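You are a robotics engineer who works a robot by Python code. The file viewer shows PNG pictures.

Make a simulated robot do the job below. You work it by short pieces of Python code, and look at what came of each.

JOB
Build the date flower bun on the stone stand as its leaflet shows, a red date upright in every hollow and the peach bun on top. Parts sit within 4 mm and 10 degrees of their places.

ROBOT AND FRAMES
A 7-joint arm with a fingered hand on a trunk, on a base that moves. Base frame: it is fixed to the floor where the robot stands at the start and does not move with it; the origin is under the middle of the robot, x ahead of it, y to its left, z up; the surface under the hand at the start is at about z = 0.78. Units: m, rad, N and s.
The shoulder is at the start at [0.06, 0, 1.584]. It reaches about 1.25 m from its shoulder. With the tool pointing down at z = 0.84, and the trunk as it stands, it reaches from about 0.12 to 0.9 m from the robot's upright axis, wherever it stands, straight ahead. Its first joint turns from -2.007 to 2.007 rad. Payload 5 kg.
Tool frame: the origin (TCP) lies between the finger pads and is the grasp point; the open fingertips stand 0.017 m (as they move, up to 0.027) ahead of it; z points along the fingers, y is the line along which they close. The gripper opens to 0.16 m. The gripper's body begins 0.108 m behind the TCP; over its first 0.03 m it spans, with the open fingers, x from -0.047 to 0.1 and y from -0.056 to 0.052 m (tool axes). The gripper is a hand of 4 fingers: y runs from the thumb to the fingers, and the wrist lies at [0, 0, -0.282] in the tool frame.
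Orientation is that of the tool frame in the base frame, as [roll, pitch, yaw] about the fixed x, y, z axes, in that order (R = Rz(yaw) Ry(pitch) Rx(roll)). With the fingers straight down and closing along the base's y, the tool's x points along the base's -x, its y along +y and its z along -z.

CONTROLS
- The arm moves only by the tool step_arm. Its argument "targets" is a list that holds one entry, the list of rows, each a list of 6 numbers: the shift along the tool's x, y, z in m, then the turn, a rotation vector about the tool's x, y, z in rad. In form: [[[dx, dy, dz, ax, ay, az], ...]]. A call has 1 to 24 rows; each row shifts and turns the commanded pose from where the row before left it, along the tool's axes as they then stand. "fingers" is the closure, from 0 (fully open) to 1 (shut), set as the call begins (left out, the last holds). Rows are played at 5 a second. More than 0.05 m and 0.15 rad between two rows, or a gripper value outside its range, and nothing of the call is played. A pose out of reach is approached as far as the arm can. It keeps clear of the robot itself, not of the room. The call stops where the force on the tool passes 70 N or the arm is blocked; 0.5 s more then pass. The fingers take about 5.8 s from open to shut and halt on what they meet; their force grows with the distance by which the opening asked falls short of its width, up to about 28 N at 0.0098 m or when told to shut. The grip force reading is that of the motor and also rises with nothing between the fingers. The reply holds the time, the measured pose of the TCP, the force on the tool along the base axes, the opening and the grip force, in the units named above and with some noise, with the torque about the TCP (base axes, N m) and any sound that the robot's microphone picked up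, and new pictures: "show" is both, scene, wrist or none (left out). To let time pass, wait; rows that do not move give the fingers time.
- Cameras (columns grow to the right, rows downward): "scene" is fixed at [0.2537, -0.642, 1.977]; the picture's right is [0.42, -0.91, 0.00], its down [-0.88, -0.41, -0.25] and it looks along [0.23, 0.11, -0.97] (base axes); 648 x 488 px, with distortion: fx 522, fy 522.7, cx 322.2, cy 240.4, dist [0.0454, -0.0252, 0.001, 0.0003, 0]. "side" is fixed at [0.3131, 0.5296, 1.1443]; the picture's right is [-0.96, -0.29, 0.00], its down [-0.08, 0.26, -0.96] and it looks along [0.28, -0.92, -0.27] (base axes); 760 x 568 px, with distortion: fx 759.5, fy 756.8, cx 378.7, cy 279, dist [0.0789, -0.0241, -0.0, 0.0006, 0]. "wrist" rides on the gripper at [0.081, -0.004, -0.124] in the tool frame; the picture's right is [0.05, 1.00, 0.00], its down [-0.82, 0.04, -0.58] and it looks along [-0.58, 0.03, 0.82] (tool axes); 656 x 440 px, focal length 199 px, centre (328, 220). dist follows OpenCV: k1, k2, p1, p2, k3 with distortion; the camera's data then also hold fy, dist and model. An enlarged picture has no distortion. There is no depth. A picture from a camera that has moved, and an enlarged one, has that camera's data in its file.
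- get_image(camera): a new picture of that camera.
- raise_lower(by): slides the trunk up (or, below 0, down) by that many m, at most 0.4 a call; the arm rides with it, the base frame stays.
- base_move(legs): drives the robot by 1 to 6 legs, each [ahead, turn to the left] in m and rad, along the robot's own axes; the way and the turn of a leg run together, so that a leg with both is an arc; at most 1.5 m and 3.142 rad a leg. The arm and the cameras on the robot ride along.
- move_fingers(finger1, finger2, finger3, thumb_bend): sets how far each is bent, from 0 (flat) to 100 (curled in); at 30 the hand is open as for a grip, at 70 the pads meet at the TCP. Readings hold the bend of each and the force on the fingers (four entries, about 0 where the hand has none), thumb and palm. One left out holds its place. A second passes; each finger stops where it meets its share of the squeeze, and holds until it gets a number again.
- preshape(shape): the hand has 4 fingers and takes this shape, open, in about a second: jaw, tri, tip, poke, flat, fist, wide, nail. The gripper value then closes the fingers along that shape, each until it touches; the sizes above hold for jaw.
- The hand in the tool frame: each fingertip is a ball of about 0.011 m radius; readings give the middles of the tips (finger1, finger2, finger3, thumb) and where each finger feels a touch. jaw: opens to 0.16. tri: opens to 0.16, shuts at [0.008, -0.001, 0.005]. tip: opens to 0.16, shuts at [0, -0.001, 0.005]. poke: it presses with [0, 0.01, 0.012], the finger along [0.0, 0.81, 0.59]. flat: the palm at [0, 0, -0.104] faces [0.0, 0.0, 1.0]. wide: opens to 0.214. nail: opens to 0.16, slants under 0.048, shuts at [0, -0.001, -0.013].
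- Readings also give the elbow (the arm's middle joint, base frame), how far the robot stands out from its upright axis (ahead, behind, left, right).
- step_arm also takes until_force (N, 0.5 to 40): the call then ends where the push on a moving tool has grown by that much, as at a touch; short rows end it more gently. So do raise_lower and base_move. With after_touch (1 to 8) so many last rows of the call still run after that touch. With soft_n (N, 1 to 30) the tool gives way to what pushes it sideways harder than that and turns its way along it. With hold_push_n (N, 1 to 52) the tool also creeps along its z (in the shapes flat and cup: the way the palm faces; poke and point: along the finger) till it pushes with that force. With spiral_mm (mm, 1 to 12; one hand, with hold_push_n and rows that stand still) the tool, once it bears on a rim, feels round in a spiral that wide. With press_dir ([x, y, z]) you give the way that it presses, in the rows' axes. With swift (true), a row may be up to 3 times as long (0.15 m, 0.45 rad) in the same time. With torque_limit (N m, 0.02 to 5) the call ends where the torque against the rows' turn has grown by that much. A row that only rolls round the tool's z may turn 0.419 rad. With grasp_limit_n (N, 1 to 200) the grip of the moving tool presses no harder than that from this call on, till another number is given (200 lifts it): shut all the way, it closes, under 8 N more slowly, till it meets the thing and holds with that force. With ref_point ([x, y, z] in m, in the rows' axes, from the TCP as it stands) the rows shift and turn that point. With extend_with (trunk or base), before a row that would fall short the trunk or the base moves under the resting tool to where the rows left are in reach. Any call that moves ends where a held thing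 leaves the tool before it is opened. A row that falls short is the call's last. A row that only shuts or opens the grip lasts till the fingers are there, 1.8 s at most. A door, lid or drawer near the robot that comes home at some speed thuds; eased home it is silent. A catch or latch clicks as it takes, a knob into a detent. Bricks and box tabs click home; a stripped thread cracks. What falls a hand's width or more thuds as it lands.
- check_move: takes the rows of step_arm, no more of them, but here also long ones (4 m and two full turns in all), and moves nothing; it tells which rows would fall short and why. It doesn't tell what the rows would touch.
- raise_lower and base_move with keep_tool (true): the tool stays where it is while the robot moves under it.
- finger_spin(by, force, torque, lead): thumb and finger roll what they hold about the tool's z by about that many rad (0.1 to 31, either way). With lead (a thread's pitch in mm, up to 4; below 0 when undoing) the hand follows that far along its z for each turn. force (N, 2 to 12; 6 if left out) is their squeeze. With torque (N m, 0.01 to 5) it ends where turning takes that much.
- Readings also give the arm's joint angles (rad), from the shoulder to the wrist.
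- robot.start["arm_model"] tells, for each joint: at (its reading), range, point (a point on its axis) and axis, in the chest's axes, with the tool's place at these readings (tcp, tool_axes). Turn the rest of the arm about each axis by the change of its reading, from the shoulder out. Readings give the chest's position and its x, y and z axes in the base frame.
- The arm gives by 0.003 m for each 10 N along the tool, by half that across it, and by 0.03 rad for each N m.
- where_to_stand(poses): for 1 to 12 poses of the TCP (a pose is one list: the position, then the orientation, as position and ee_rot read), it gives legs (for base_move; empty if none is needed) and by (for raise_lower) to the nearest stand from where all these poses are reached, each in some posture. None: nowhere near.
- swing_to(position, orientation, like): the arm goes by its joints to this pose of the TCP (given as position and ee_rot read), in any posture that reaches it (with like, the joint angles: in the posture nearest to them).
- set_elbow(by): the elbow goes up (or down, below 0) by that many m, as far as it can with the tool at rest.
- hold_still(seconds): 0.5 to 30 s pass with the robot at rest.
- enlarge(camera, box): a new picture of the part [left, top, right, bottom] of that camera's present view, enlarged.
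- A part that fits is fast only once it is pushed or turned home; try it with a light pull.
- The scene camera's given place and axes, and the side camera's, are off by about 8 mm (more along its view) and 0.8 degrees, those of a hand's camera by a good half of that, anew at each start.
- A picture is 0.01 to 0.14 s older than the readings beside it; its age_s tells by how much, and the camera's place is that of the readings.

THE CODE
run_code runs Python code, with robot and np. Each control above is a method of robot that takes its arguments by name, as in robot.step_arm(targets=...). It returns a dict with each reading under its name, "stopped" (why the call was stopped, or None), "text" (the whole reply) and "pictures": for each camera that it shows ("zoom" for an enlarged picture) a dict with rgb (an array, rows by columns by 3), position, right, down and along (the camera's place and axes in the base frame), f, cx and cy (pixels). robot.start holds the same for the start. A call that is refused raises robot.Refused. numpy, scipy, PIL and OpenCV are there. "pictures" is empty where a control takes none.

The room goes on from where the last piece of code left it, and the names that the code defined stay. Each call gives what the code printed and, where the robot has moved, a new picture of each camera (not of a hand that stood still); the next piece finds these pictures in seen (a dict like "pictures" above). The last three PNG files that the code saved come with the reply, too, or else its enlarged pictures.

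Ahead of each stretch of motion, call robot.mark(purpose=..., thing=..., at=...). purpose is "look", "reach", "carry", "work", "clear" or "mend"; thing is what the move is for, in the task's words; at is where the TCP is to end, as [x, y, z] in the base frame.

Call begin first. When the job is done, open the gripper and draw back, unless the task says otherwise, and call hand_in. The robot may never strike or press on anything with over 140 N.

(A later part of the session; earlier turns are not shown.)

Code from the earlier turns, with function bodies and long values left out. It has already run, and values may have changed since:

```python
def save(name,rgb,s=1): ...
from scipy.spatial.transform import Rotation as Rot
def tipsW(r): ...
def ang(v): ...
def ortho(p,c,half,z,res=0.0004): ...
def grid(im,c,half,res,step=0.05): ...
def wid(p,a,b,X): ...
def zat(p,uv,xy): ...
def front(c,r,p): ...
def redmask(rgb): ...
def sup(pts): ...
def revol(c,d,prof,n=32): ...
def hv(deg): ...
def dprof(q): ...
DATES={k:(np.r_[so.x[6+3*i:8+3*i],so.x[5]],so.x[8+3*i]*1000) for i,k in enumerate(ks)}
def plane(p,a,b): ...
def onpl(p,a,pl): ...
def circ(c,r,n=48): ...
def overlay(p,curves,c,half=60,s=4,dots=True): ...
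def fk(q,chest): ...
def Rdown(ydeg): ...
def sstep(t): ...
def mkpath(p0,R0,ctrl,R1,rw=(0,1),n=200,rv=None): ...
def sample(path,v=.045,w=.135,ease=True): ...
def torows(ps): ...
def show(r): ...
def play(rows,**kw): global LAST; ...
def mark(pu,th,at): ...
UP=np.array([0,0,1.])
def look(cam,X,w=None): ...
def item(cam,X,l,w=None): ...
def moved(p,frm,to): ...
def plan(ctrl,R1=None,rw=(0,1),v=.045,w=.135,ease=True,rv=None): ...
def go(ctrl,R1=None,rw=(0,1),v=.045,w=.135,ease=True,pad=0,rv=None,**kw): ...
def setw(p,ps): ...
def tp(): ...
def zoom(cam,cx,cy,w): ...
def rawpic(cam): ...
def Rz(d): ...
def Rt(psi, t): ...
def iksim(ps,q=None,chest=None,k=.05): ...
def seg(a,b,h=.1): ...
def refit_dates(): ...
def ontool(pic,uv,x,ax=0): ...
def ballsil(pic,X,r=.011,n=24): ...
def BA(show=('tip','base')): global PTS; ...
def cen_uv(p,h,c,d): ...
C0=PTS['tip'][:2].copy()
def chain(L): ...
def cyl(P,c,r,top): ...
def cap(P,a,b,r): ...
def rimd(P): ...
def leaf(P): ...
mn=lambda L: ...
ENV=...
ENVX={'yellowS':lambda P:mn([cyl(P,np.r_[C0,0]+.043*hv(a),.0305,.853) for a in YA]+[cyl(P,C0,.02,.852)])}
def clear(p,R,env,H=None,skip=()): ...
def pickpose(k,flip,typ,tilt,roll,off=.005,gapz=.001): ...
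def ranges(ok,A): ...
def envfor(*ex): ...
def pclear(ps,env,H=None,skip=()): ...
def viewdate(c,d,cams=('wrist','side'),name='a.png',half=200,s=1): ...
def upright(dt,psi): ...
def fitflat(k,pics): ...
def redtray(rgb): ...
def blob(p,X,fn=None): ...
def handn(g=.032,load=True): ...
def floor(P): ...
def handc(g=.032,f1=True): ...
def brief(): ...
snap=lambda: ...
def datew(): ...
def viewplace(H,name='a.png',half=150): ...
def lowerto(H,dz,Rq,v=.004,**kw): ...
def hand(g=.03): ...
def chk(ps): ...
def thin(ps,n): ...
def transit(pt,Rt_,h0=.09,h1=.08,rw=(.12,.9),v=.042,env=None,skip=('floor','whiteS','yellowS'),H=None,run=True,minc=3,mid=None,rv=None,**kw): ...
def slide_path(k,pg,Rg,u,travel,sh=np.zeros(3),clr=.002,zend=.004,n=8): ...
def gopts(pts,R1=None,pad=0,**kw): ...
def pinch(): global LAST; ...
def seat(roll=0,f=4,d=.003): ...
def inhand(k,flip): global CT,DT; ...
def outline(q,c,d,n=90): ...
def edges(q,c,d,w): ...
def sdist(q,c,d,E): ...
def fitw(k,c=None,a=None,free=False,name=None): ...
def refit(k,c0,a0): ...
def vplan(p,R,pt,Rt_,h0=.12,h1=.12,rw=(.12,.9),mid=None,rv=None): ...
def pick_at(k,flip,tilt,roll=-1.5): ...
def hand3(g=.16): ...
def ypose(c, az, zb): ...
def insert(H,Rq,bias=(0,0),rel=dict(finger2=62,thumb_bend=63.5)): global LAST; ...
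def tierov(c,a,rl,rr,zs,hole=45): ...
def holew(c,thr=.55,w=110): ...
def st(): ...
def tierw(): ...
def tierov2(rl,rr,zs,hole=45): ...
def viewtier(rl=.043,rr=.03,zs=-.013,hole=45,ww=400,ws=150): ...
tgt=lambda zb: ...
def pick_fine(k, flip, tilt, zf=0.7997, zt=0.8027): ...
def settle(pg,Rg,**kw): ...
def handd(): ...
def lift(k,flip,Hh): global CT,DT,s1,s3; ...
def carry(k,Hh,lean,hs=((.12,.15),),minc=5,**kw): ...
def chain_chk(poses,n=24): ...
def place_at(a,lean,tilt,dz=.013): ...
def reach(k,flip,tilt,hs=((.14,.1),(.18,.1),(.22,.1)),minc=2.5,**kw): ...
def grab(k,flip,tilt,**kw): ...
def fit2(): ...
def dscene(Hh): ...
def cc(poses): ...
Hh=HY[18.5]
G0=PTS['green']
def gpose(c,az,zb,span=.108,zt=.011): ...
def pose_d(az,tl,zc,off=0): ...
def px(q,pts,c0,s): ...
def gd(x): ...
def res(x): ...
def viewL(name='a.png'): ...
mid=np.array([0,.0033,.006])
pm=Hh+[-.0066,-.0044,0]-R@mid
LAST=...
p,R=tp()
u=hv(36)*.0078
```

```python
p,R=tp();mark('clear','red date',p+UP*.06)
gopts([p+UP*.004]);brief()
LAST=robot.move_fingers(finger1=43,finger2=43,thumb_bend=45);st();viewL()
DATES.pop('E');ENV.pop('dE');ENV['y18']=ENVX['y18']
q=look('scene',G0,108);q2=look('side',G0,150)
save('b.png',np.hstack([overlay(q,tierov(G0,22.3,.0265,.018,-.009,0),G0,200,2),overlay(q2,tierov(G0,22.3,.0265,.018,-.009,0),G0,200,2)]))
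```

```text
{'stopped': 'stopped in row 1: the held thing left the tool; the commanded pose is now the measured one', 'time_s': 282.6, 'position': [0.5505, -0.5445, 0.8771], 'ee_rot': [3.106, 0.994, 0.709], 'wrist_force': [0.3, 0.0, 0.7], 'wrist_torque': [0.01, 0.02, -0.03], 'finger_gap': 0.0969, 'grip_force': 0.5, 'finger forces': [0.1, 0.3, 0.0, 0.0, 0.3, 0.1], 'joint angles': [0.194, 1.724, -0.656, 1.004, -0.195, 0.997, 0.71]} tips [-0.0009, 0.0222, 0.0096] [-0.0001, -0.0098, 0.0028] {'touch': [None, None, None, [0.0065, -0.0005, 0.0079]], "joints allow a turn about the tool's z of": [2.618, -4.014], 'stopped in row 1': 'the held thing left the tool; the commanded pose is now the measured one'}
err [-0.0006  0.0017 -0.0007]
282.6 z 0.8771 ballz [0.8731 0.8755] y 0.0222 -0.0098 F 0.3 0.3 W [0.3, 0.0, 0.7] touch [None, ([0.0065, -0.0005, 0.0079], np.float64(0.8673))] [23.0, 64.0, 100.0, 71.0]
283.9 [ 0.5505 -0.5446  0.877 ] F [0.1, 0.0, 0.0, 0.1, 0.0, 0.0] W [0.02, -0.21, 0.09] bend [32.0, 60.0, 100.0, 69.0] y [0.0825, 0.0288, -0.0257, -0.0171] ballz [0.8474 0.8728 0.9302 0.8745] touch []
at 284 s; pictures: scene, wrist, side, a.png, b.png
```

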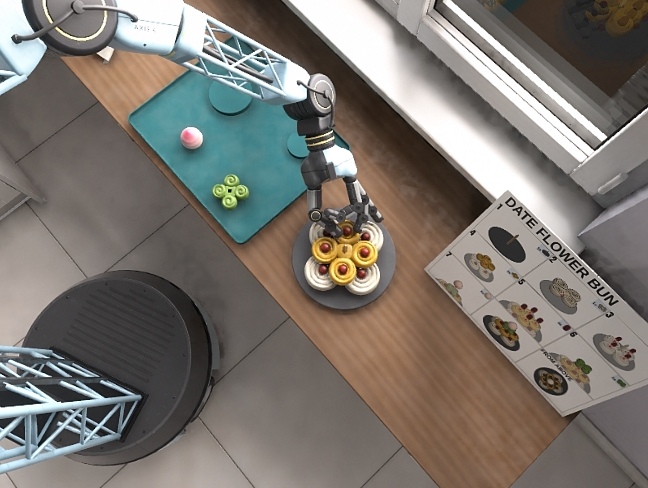

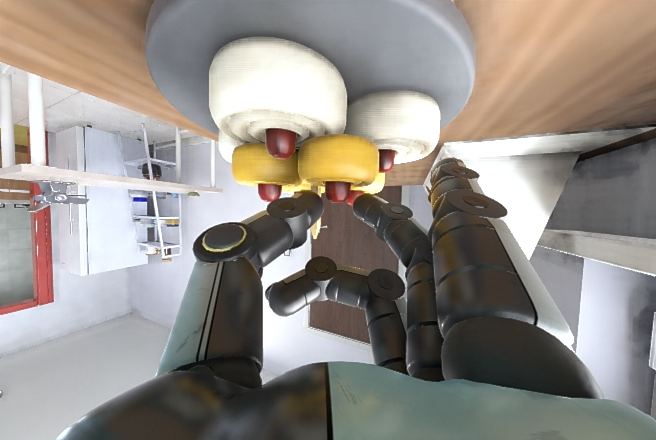

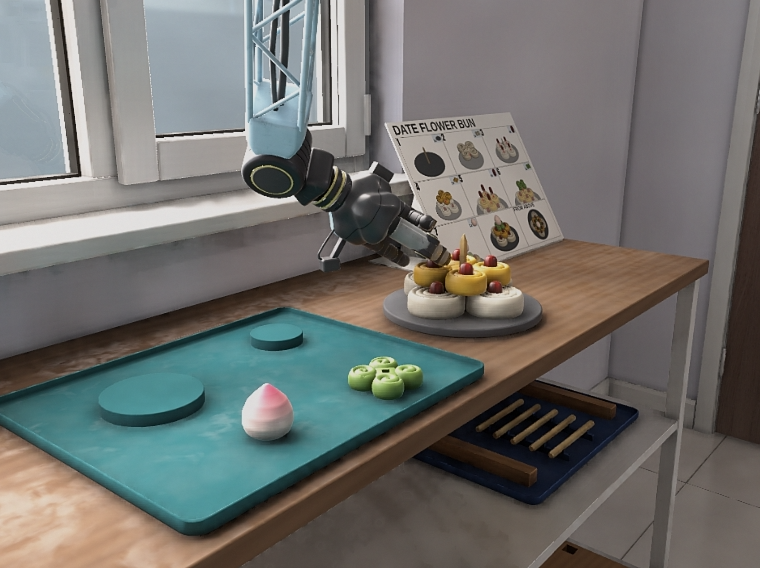

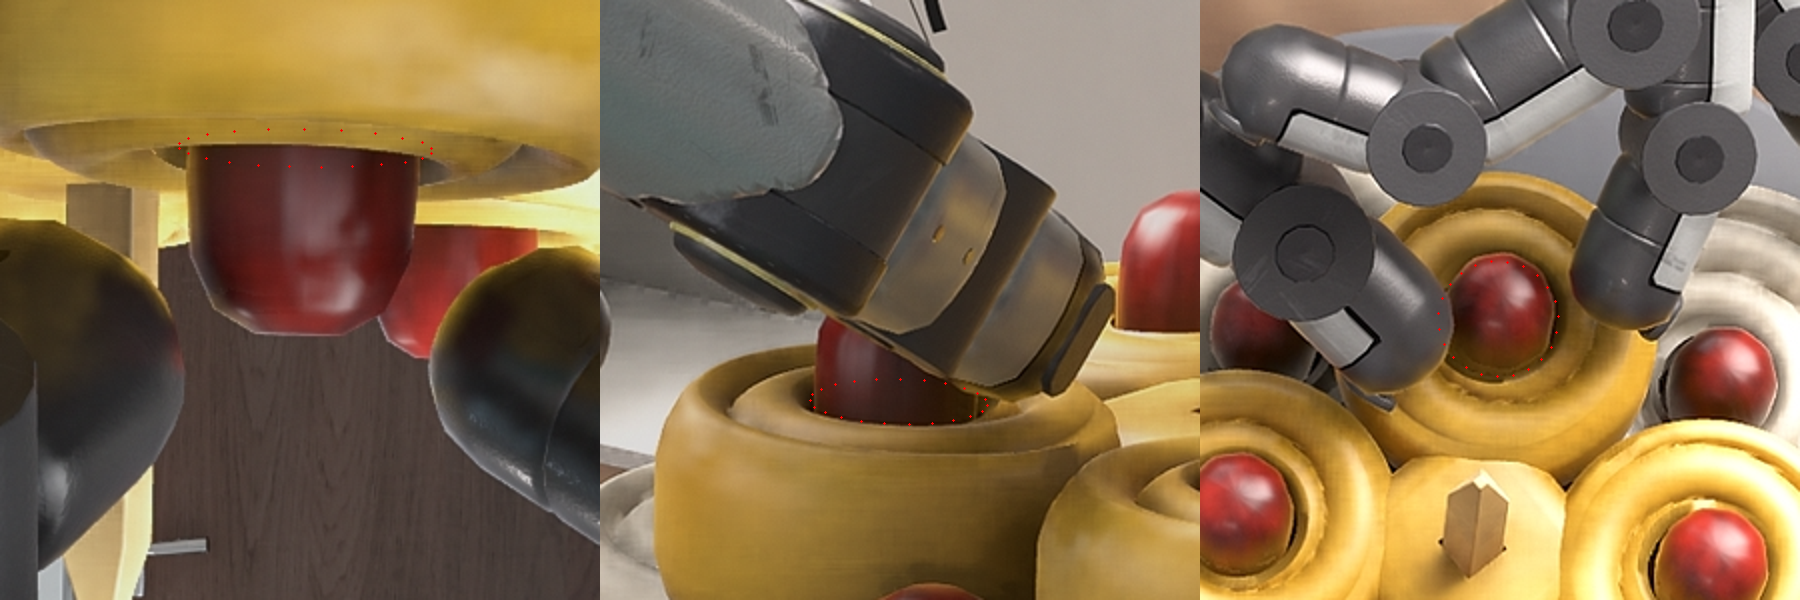

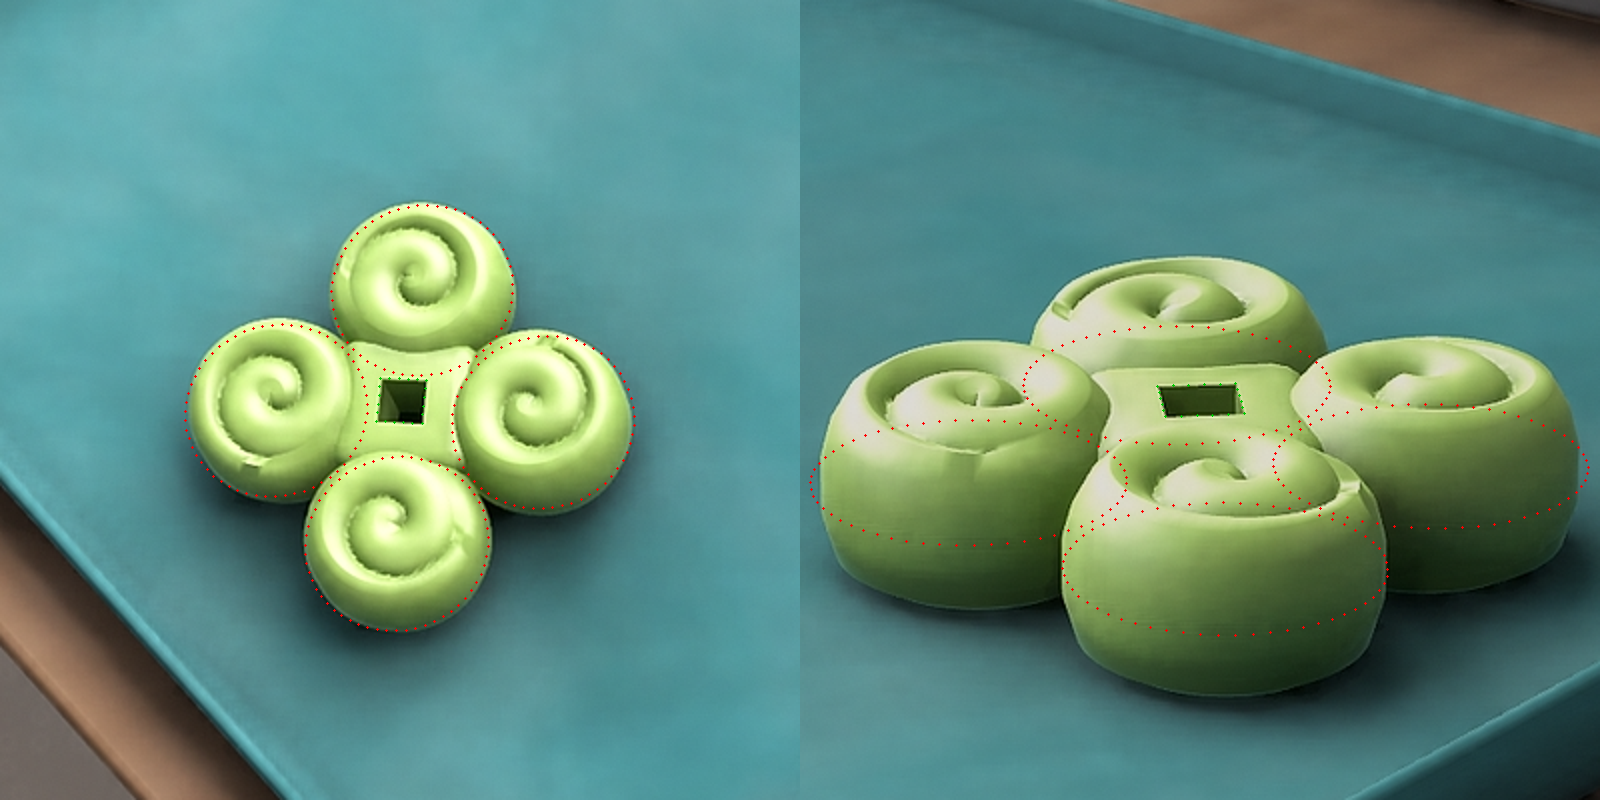

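```python
pgr,Rgr=gpose(G0,292.3,.8);p,R=tp();ph=pgr+UP*.032
ctrl=[p+UP*.06,p+UP*.11+hv(50)*.04,ph+UP*.1+hv(-80)*.04,ph+UP*.05,ph]
ps=plan(ctrl,Rgr,(.12,.88),.035,.11)
def hmix(g,g1): H=hand(g);H['f1']=hand3(g1)['f1'];return H
cl=[clear(a,b,ENV,hmix(min(.11,.024+.007*i),max(.11,.145-.005*i)),('yellowS',)) for i,(a,b) in enumerate(ps)];print([(round(c[0]*1000),c[1],c[2]) for c in cl]);cm=chk(ps);print(cm)
if min(c[0] for c in cl)>.002 and cm.startswith('every'):
    mark('reach','green tier',pgr)
    go(ctrl,Rgr,(.12,.88),.035,.11,grasp_limit_n=12);st();print(LAST['fingertips'])
    G1,an=holew(G0,.6)
    save('a.png',np.hstack([overlay(look(cam,G0+UP*.01,w),tierov(G0,22.3,.0265,.018,-.009,0),G0+UP*.01,215,2) for cam,w in(('wrist',300),('side',240))]))
```

```text
[(1, 'f2t', 'y18'), (12, 'f2t', 'y18'), (31, 'tht', 'y108'), (53, 'f2t', 'y18'), (62, 'f1', 'yellowS'), (71, 'f1', 'yellowS'), (83, 'f1', 'yellowS'), (95, 'f1', 'yellowS'), (101, 'f1', 'whiteS'), (105, 'tht', 'green'), (95, 'tht', 'green'), (85, 'tht', 'green'), (69, 'tht', 'green'), (52, 'tht', 'green'), (34, 'f2t', 'green'), (26, 'f2t', 'green')]
every row is in reach
at 284 s; pictures: scene, wrist, side
```

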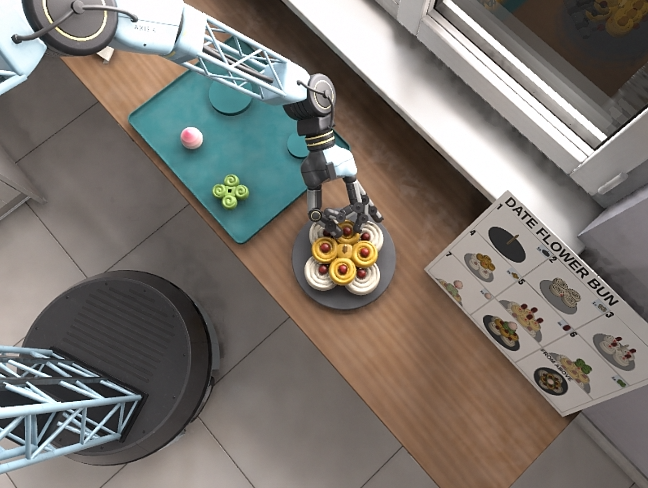

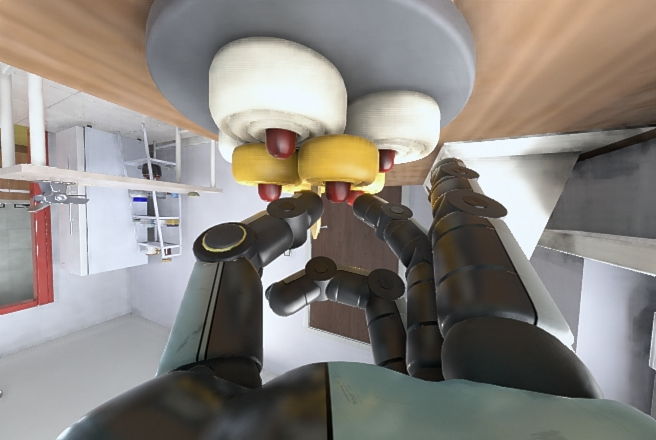

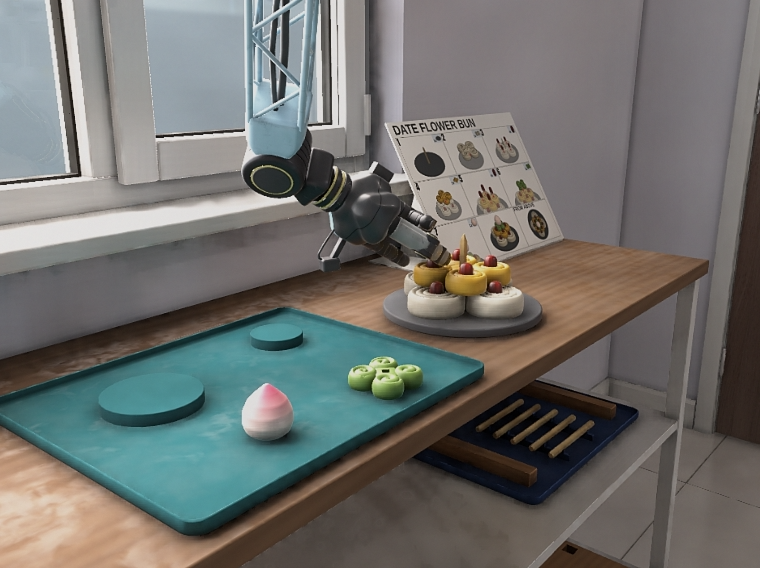

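```python
mark('reach','green tier',pgr)
go(ctrl,Rgr,(.12,.88),.035,.11,grasp_limit_n=12);st();print(LAST['fingertips'])
G1,an=holew(G0,.6)
save('a.png',np.hstack([overlay(look(cam,G0+UP*.01,w),tierov(G0,22.3,.0265,.018,-.009,0),G0+UP*.01,215,2) for cam,w in(('wrist',300),('side',240))]))
X=np.r_[C0[:2],.853];save('b.png',np.hstack([overlay(q,[],X,210,2) for q in(look('scene',X,108),look('side',X,170))]))
```

```text
{'stopped': None, 'time_s': 287.4, 'position': [0.5314, -0.2563, 0.8416], 'ee_rot': [-3.138, 0.001, 0.25], 'wrist_force': [-0.2, -0.2, -0.6], 'wrist_torque': [0.05, -0.02, 0.0], 'finger_gap': 0.1412, 'grip_force': 0.0, 'finger forces': [0.0, 0.0, 0.0, 0.0, 0.1, 0.0], 'joint angles': [0.496, 1.258, -0.002, 1.873, 0.215, 0.012, 0.611]} tips [-0.0001, 0.0642, 0.0061] [-0.0001, -0.0614, 0.004] {"joints allow a turn about the tool's z of": [5.061, -6.283]}
rows 15 at [ 0.5314 -0.2563  0.8416] err [ 0.0009  0.0007 -0.0014] [ 0.0032  0.0019 -0.0012]
287.4 [ 0.5314 -0.2563  0.8416] F [0.0, 0.0, 0.0, 0.0, 0.1, 0.0] W [-0.2, -0.2, -0.6] bend [30.0, 43.0, 100.0, 47.0] y [0.0915, 0.0642, -0.0257, -0.0614] ballz [0.8351 0.8353 0.8936 0.8378] touch []
[[0.0296, 0.0915, 0.0061], [-0.0001, 0.0642, 0.0061], [-0.0303, -0.0257, -0.0519], [-0.0001, -0.0614, 0.004]]
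hole 538.5 -256.9 size 8.75 8.82 angle 22.2
at 287 s; pictures: scene, wrist, side, a.png, b.png
```

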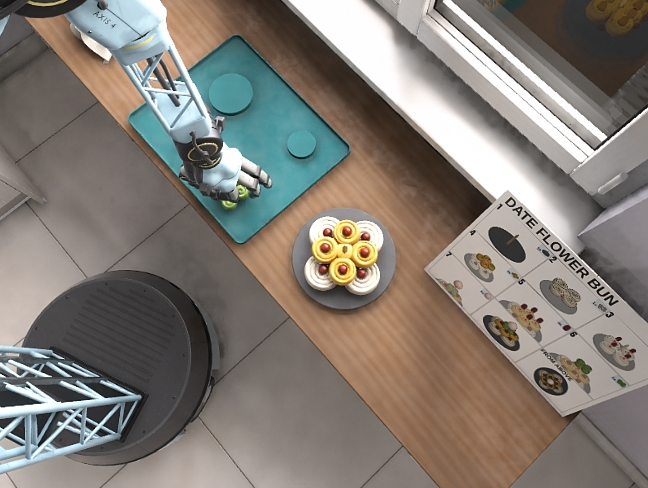

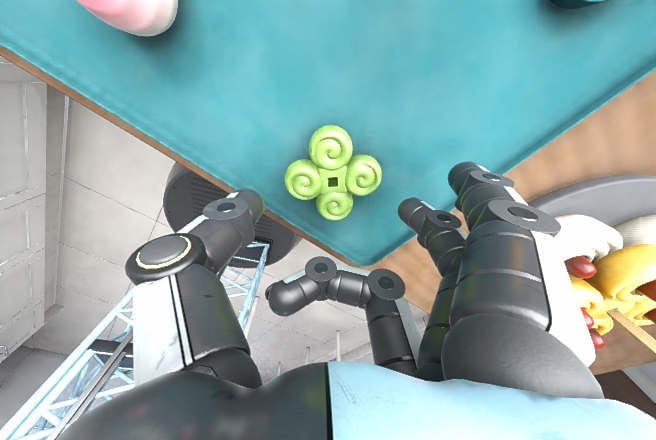

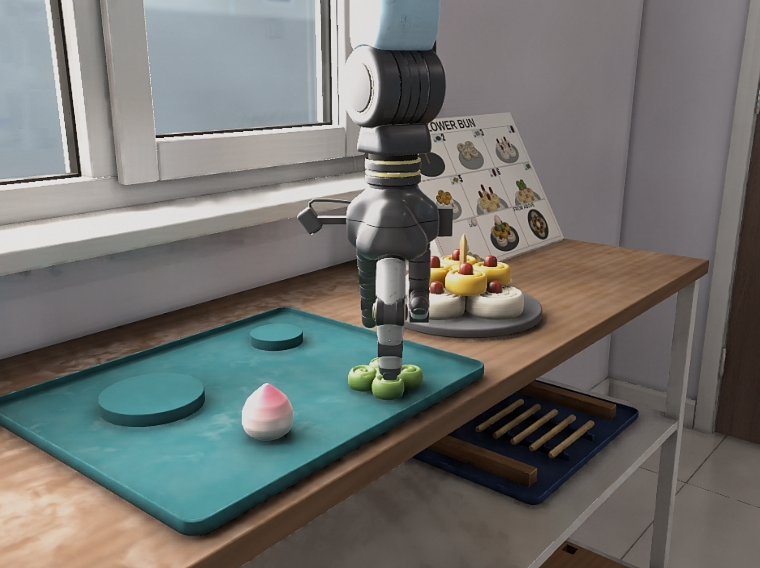

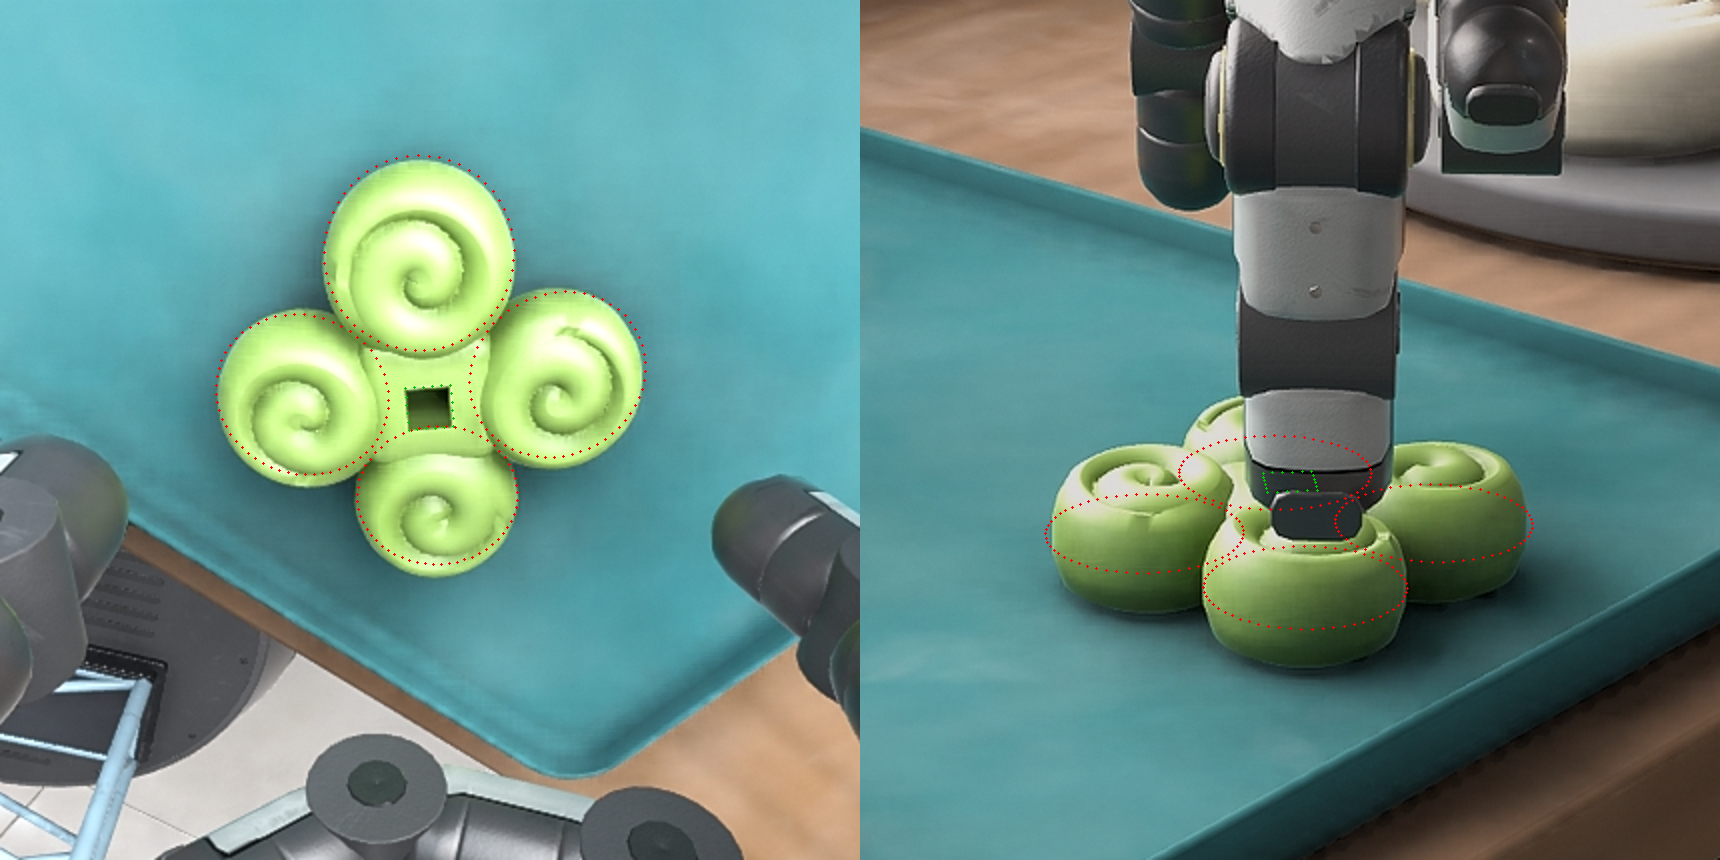

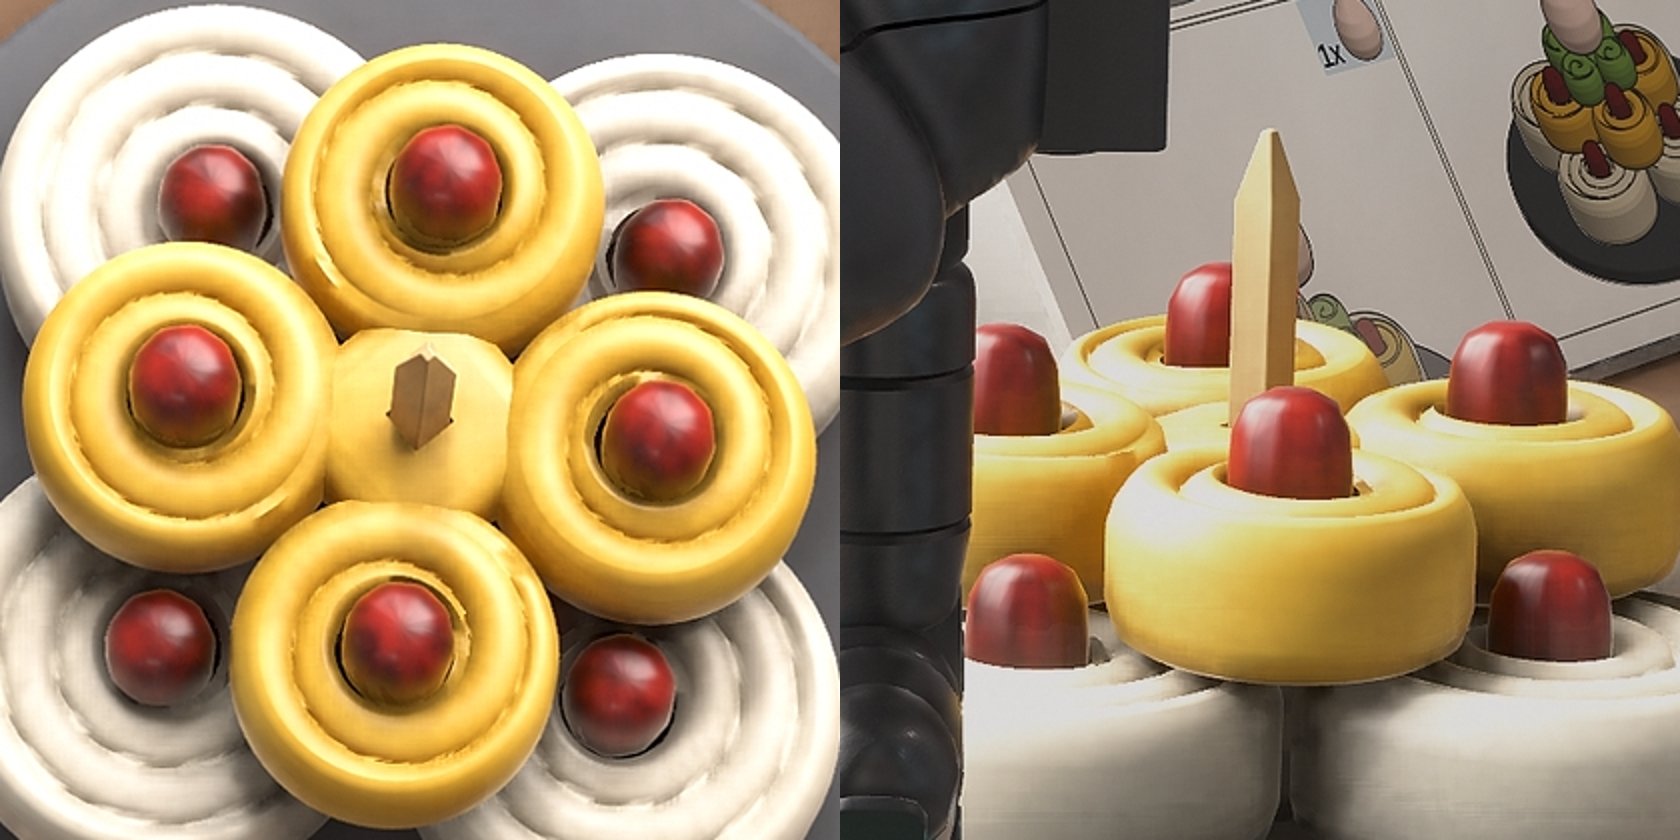

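```python
LAST=robot.move_fingers(finger1=44);st();print(LAST['fingertips'])
p,R=tp();T=np.array(LAST['fingertips'])
pgr=np.r_[G0[:2],0]-R@[.0079,-.001,0];pgr[2]=.8066
print(pgr,chk([tp(),(pgr,R)]),clear(pgr,R,envfor('green','floor'),hand3(.1)),(T@R.T+pgr-G0)@Rz(292.3))
if abs(T[0,1]-T[1,1])<.012:
    go([np.r_[pgr[:2],p[2]-.01],pgr],R,v=.005,ease=False,until_force=4);st()
    G1,an=holew(G0,.6);print((tipsW(LAST)-G1)@Rz(292.3))
    save('a.png',np.hstack([overlay(look(cam,G0,w),tierov(G0,22.3,.0265,.018,-.009,0),G0,215,2) for cam,w in(('wrist',340),('side',200))]))
```

```text
288.7 [ 0.5317 -0.2562  0.8417] F [0.1, 0.1, 0.0, 0.0, 0.0, 0.1] W [-0.01, -0.04, -0.15] bend [34.0, 43.0, 100.0, 47.0] y [0.081, 0.0642, -0.0257, -0.0614] ballz [0.8338 0.8354 0.8937 0.8379] touch []
[[0.0295, 0.081, 0.0076], [-0.0001, 0.0642, 0.0061], [-0.0303, -0.0257, -0.0519], [-0.0001, -0.0614, 0.004]]
[ 0.5313 -0.2599  0.8066] every row is in reach (0.005823308060886095, 'tht', 'rim') [[ 0.0842  0.01   -0.0046]
 [ 0.0634 -0.017  -0.003 ]
 [-0.0296 -0.0344  0.0553]
 [-0.0609  0.0005 -0.0005]]
at 289 s; pictures: scene, wrist, side
```

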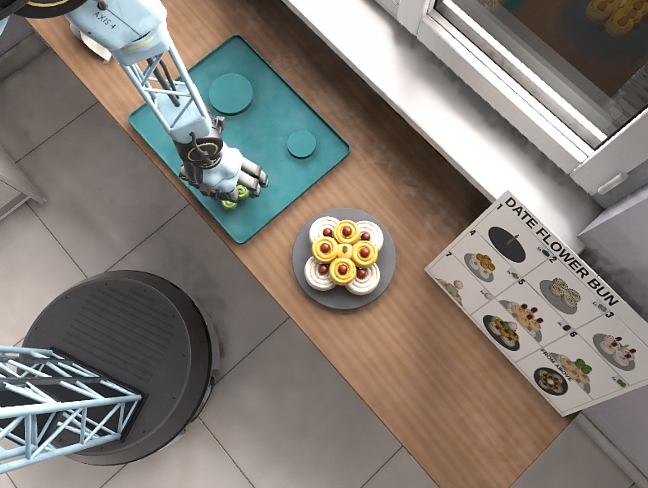

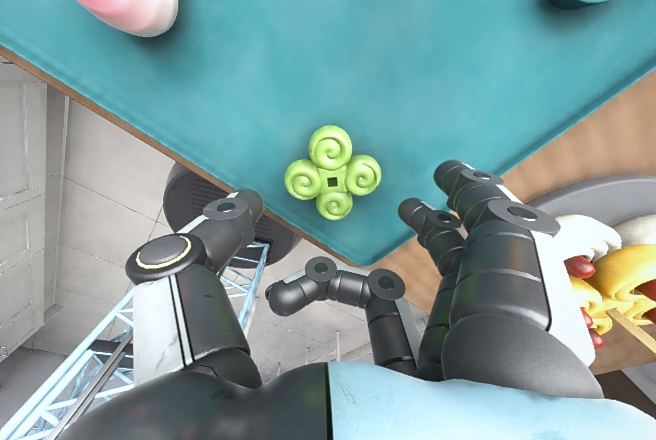

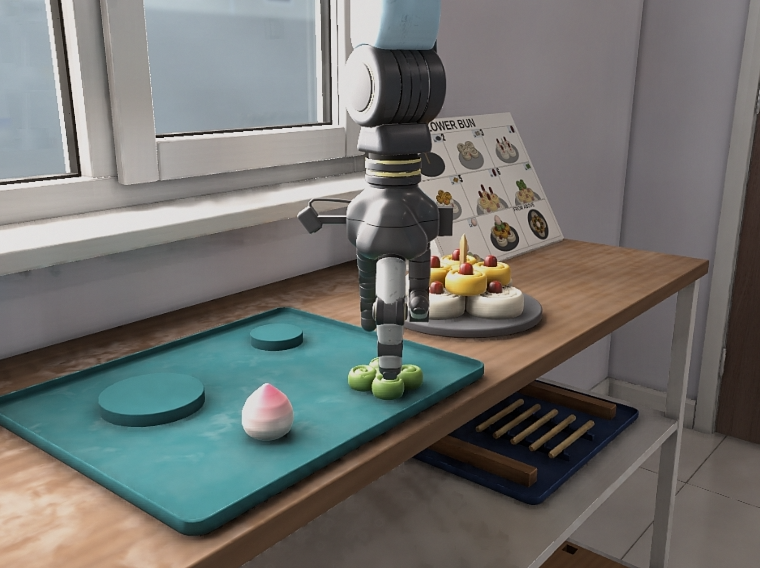

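```python
p,R=tp();Rgr=Rot.from_rotvec(np.cross(R[:,1],UP)*np.radians(.7)).as_matrix()@R
pgr=np.r_[G0[:2],0]-Rgr@[.0079,-.0005,.005];pgr[2]=.8068
go([np.r_[pgr[:2],p[2]-.01],pgr],Rgr,v=.004,ease=False,until_force=4);st()
G1,an=holew(G0,.6);print((tipsW(LAST)-G1)@Rz(292.3))
save('a.png',np.hstack([overlay(look(cam,G0,w),tierov(G0,22.3,.0265,.018,-.009,0),G0,215,2) for cam,w in(('wrist',340),('side',200))]))
```

```text
{'stopped': None, 'time_s': 291.0, 'position': [0.5307, -0.2603, 0.8087], 'ee_rot': [3.136, -0.002, 0.249], 'wrist_force': [-0.8, 0.0, -0.3], 'wrist_torque': [0.03, -0.04, 0.02], 'finger_gap': 0.1141, 'grip_force': 0.1, 'finger forces': [0.1, 0.0, 0.0, 0.0, 0.0, 0.0], 'joint angles': [0.503, 1.323, -0.002, 1.824, 0.213, -0.012, 0.606]} tips [-0.0001, 0.0642, 0.0061] [-0.0001, -0.0614, 0.004] {"joints allow a turn about the tool's z of": [4.189, -5.76]}
rows 9 at [ 0.5307 -0.2603  0.8087] err [-0.0004 -0.0009  0.0019] [ 0.0037 -0.0022 -0.001 ]
291.0 [ 0.5307 -0.2603  0.8087] F [0.1, 0.0, 0.0, 0.0, 0.0, 0.0] W [-0.8, 0.0, -0.3] bend [44.0, 43.0, 100.0, 47.0] y [0.0626, 0.0642, -0.0257, -0.0614] ballz [0.8031 0.803  0.8604 0.8044] touch []
hole 539.1 -257.0 size 8.77 8.86 angle 22.1
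[[ 0.0662  0.0123 -0.0002]
 [ 0.0635 -0.0181 -0.0004]
 [-0.0301 -0.0355  0.0571]
 [-0.0609 -0.0006  0.001 ]]
at 291 s; pictures: scene, wrist, side, a.png
```

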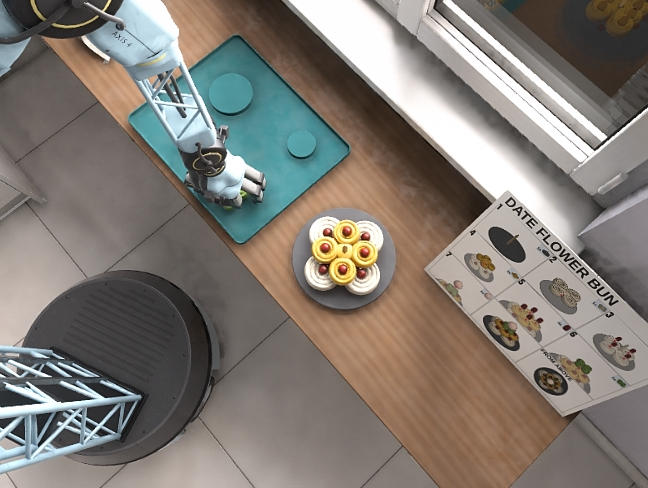

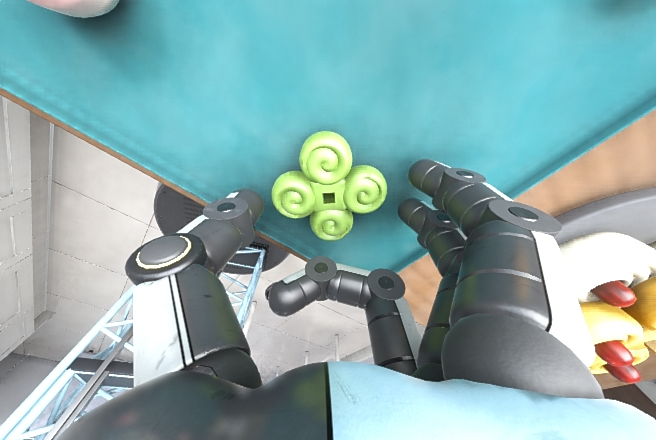

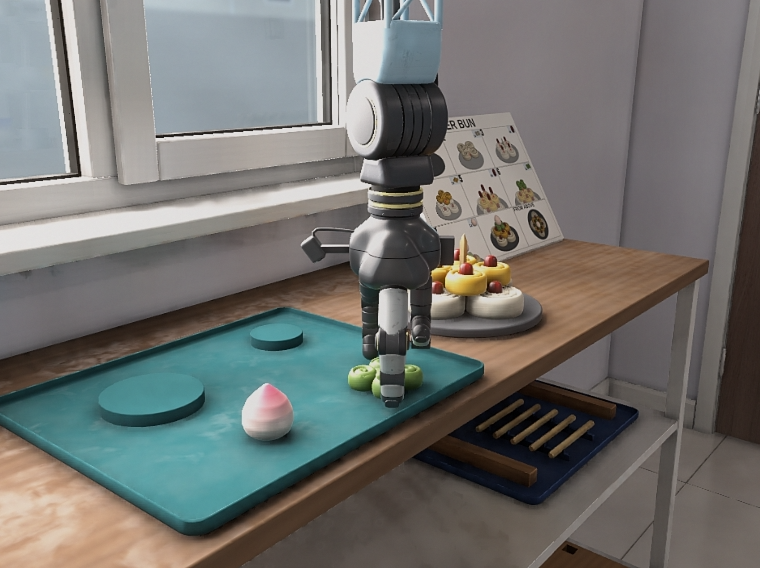

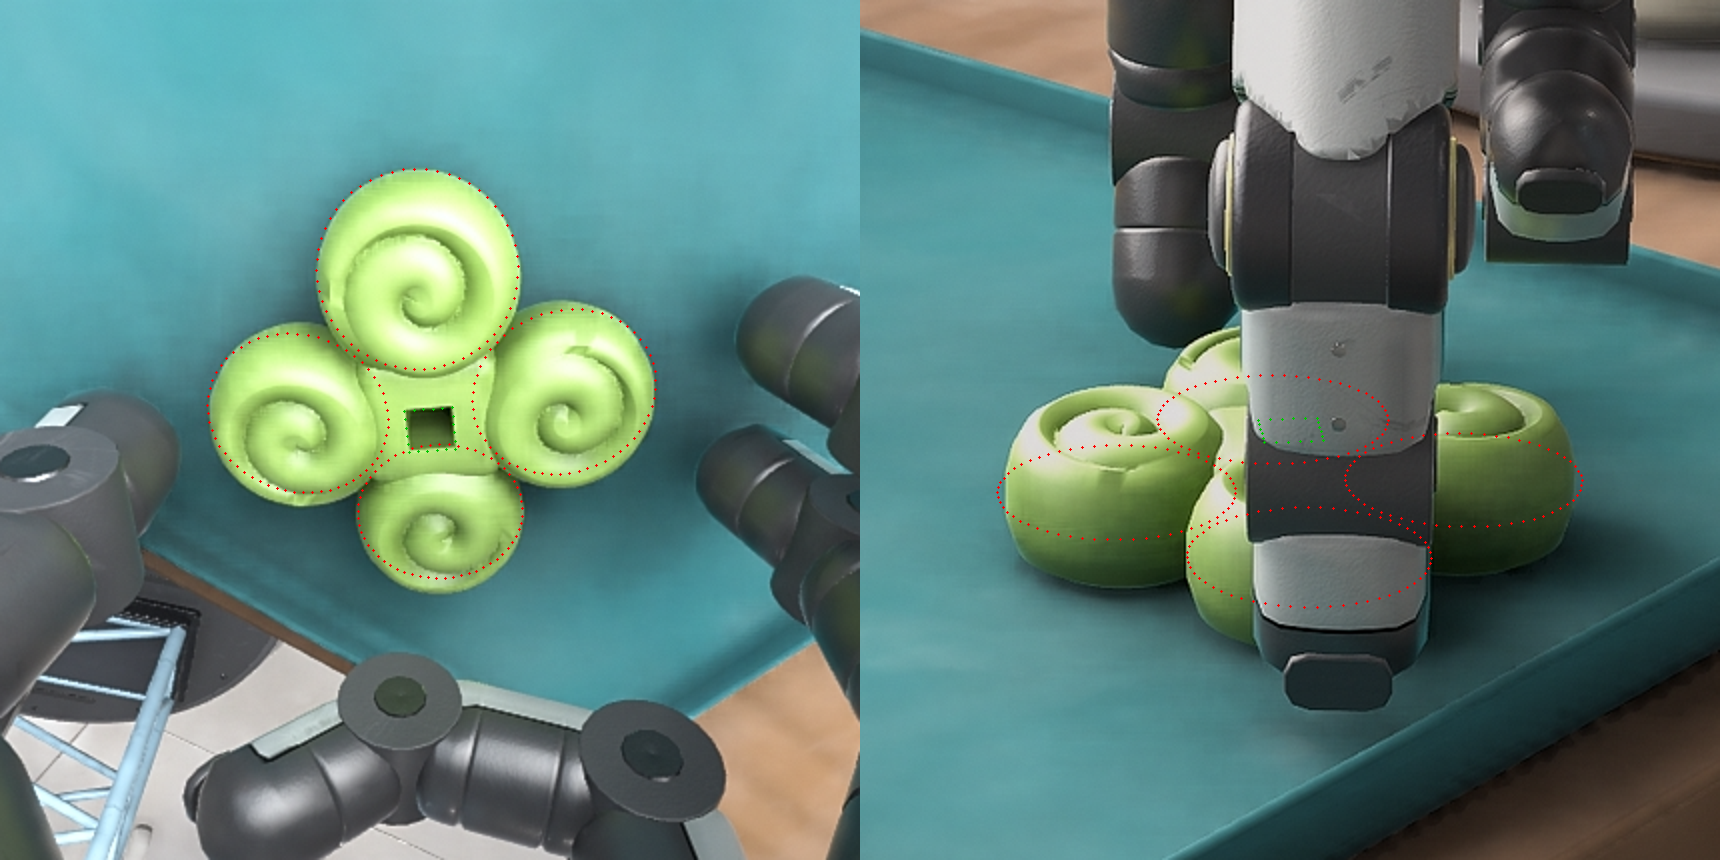

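```python
p,R=tp();gopts([p+R[:,0]*.001-R[:,1]*.0015-UP*.0022]);st()
if max(LAST['finger forces'])<.4:
    LAST=robot.move_fingers(finger1=57,finger2=57,thumb_bend=55);st()
    for i in range(6):
        F=LAST['finger forces']
        if F[4]>2.4 and min(F[0],F[1])>1.1: break
        LAST=robot.hold_still(seconds=.5);st()
G1,an=holew(G0,.6);print((tipsW(LAST)-G1)@Rz(292.3))
save('a.png',np.hstack([overlay(look(cam,G0,w),tierov(G0,22.3,.0265,.018,-.009,0),G0,215,2) for cam,w in(('wrist',340),('side',200))]))
```

```text
{'stopped': None, 'time_s': 291.6, 'position': [0.5315, -0.2581, 0.8066], 'ee_rot': [3.136, -0.002, 0.249], 'wrist_force': [0.0, 0.9, -0.6], 'wrist_torque': [0.03, -0.03, -0.01], 'finger_gap': 0.1134, 'grip_force': 0.0, 'finger forces': [0.0, 0.1, 0.1, 0.1, 0.0, 0.1], 'joint angles': [0.499, 1.326, -0.002, 1.82, 0.215, -0.012, 0.607]} tips [-0.0001, 0.0642, 0.0061] [-0.0001, -0.0614, 0.004] {"joints allow a turn about the tool's z of": [4.189, -5.76]}
err [0.0002 0.0005 0.0001]
291.6 [ 0.5315 -0.2581  0.8066] F [0.0, 0.1, 0.1, 0.1, 0.0, 0.1] W [0.0, 0.9, -0.6] bend [44.0, 43.0, 100.0, 47.0] y [0.0626, 0.0642, -0.0257, -0.0614] ballz [0.8004 0.8009 0.8583 0.8023] touch []
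292.8 [ 0.5314 -0.2582  0.8068] F [4.7, 4.6, 0.0, 0.0, 10.3, 0.0] W [0.08, 0.08, 0.35] bend [50.0, 48.0, 100.0, 54.0] y [0.0508, 0.0542, -0.0257, -0.0457] ballz [0.8    0.7997 0.8584 0.8019] touch [0.7996, 0.8001, None, 0.8011]
hole 535.8 -260.8 size 62.78 86.57 angle 17.2
[[ 0.0504  0.0194 -0.0033]
 [ 0.0497 -0.0102 -0.0036]
 [-0.0341 -0.0297  0.0551]
 [-0.0492  0.0039 -0.0014]]
at 293 s; pictures: scene, wrist, side, a.png
```

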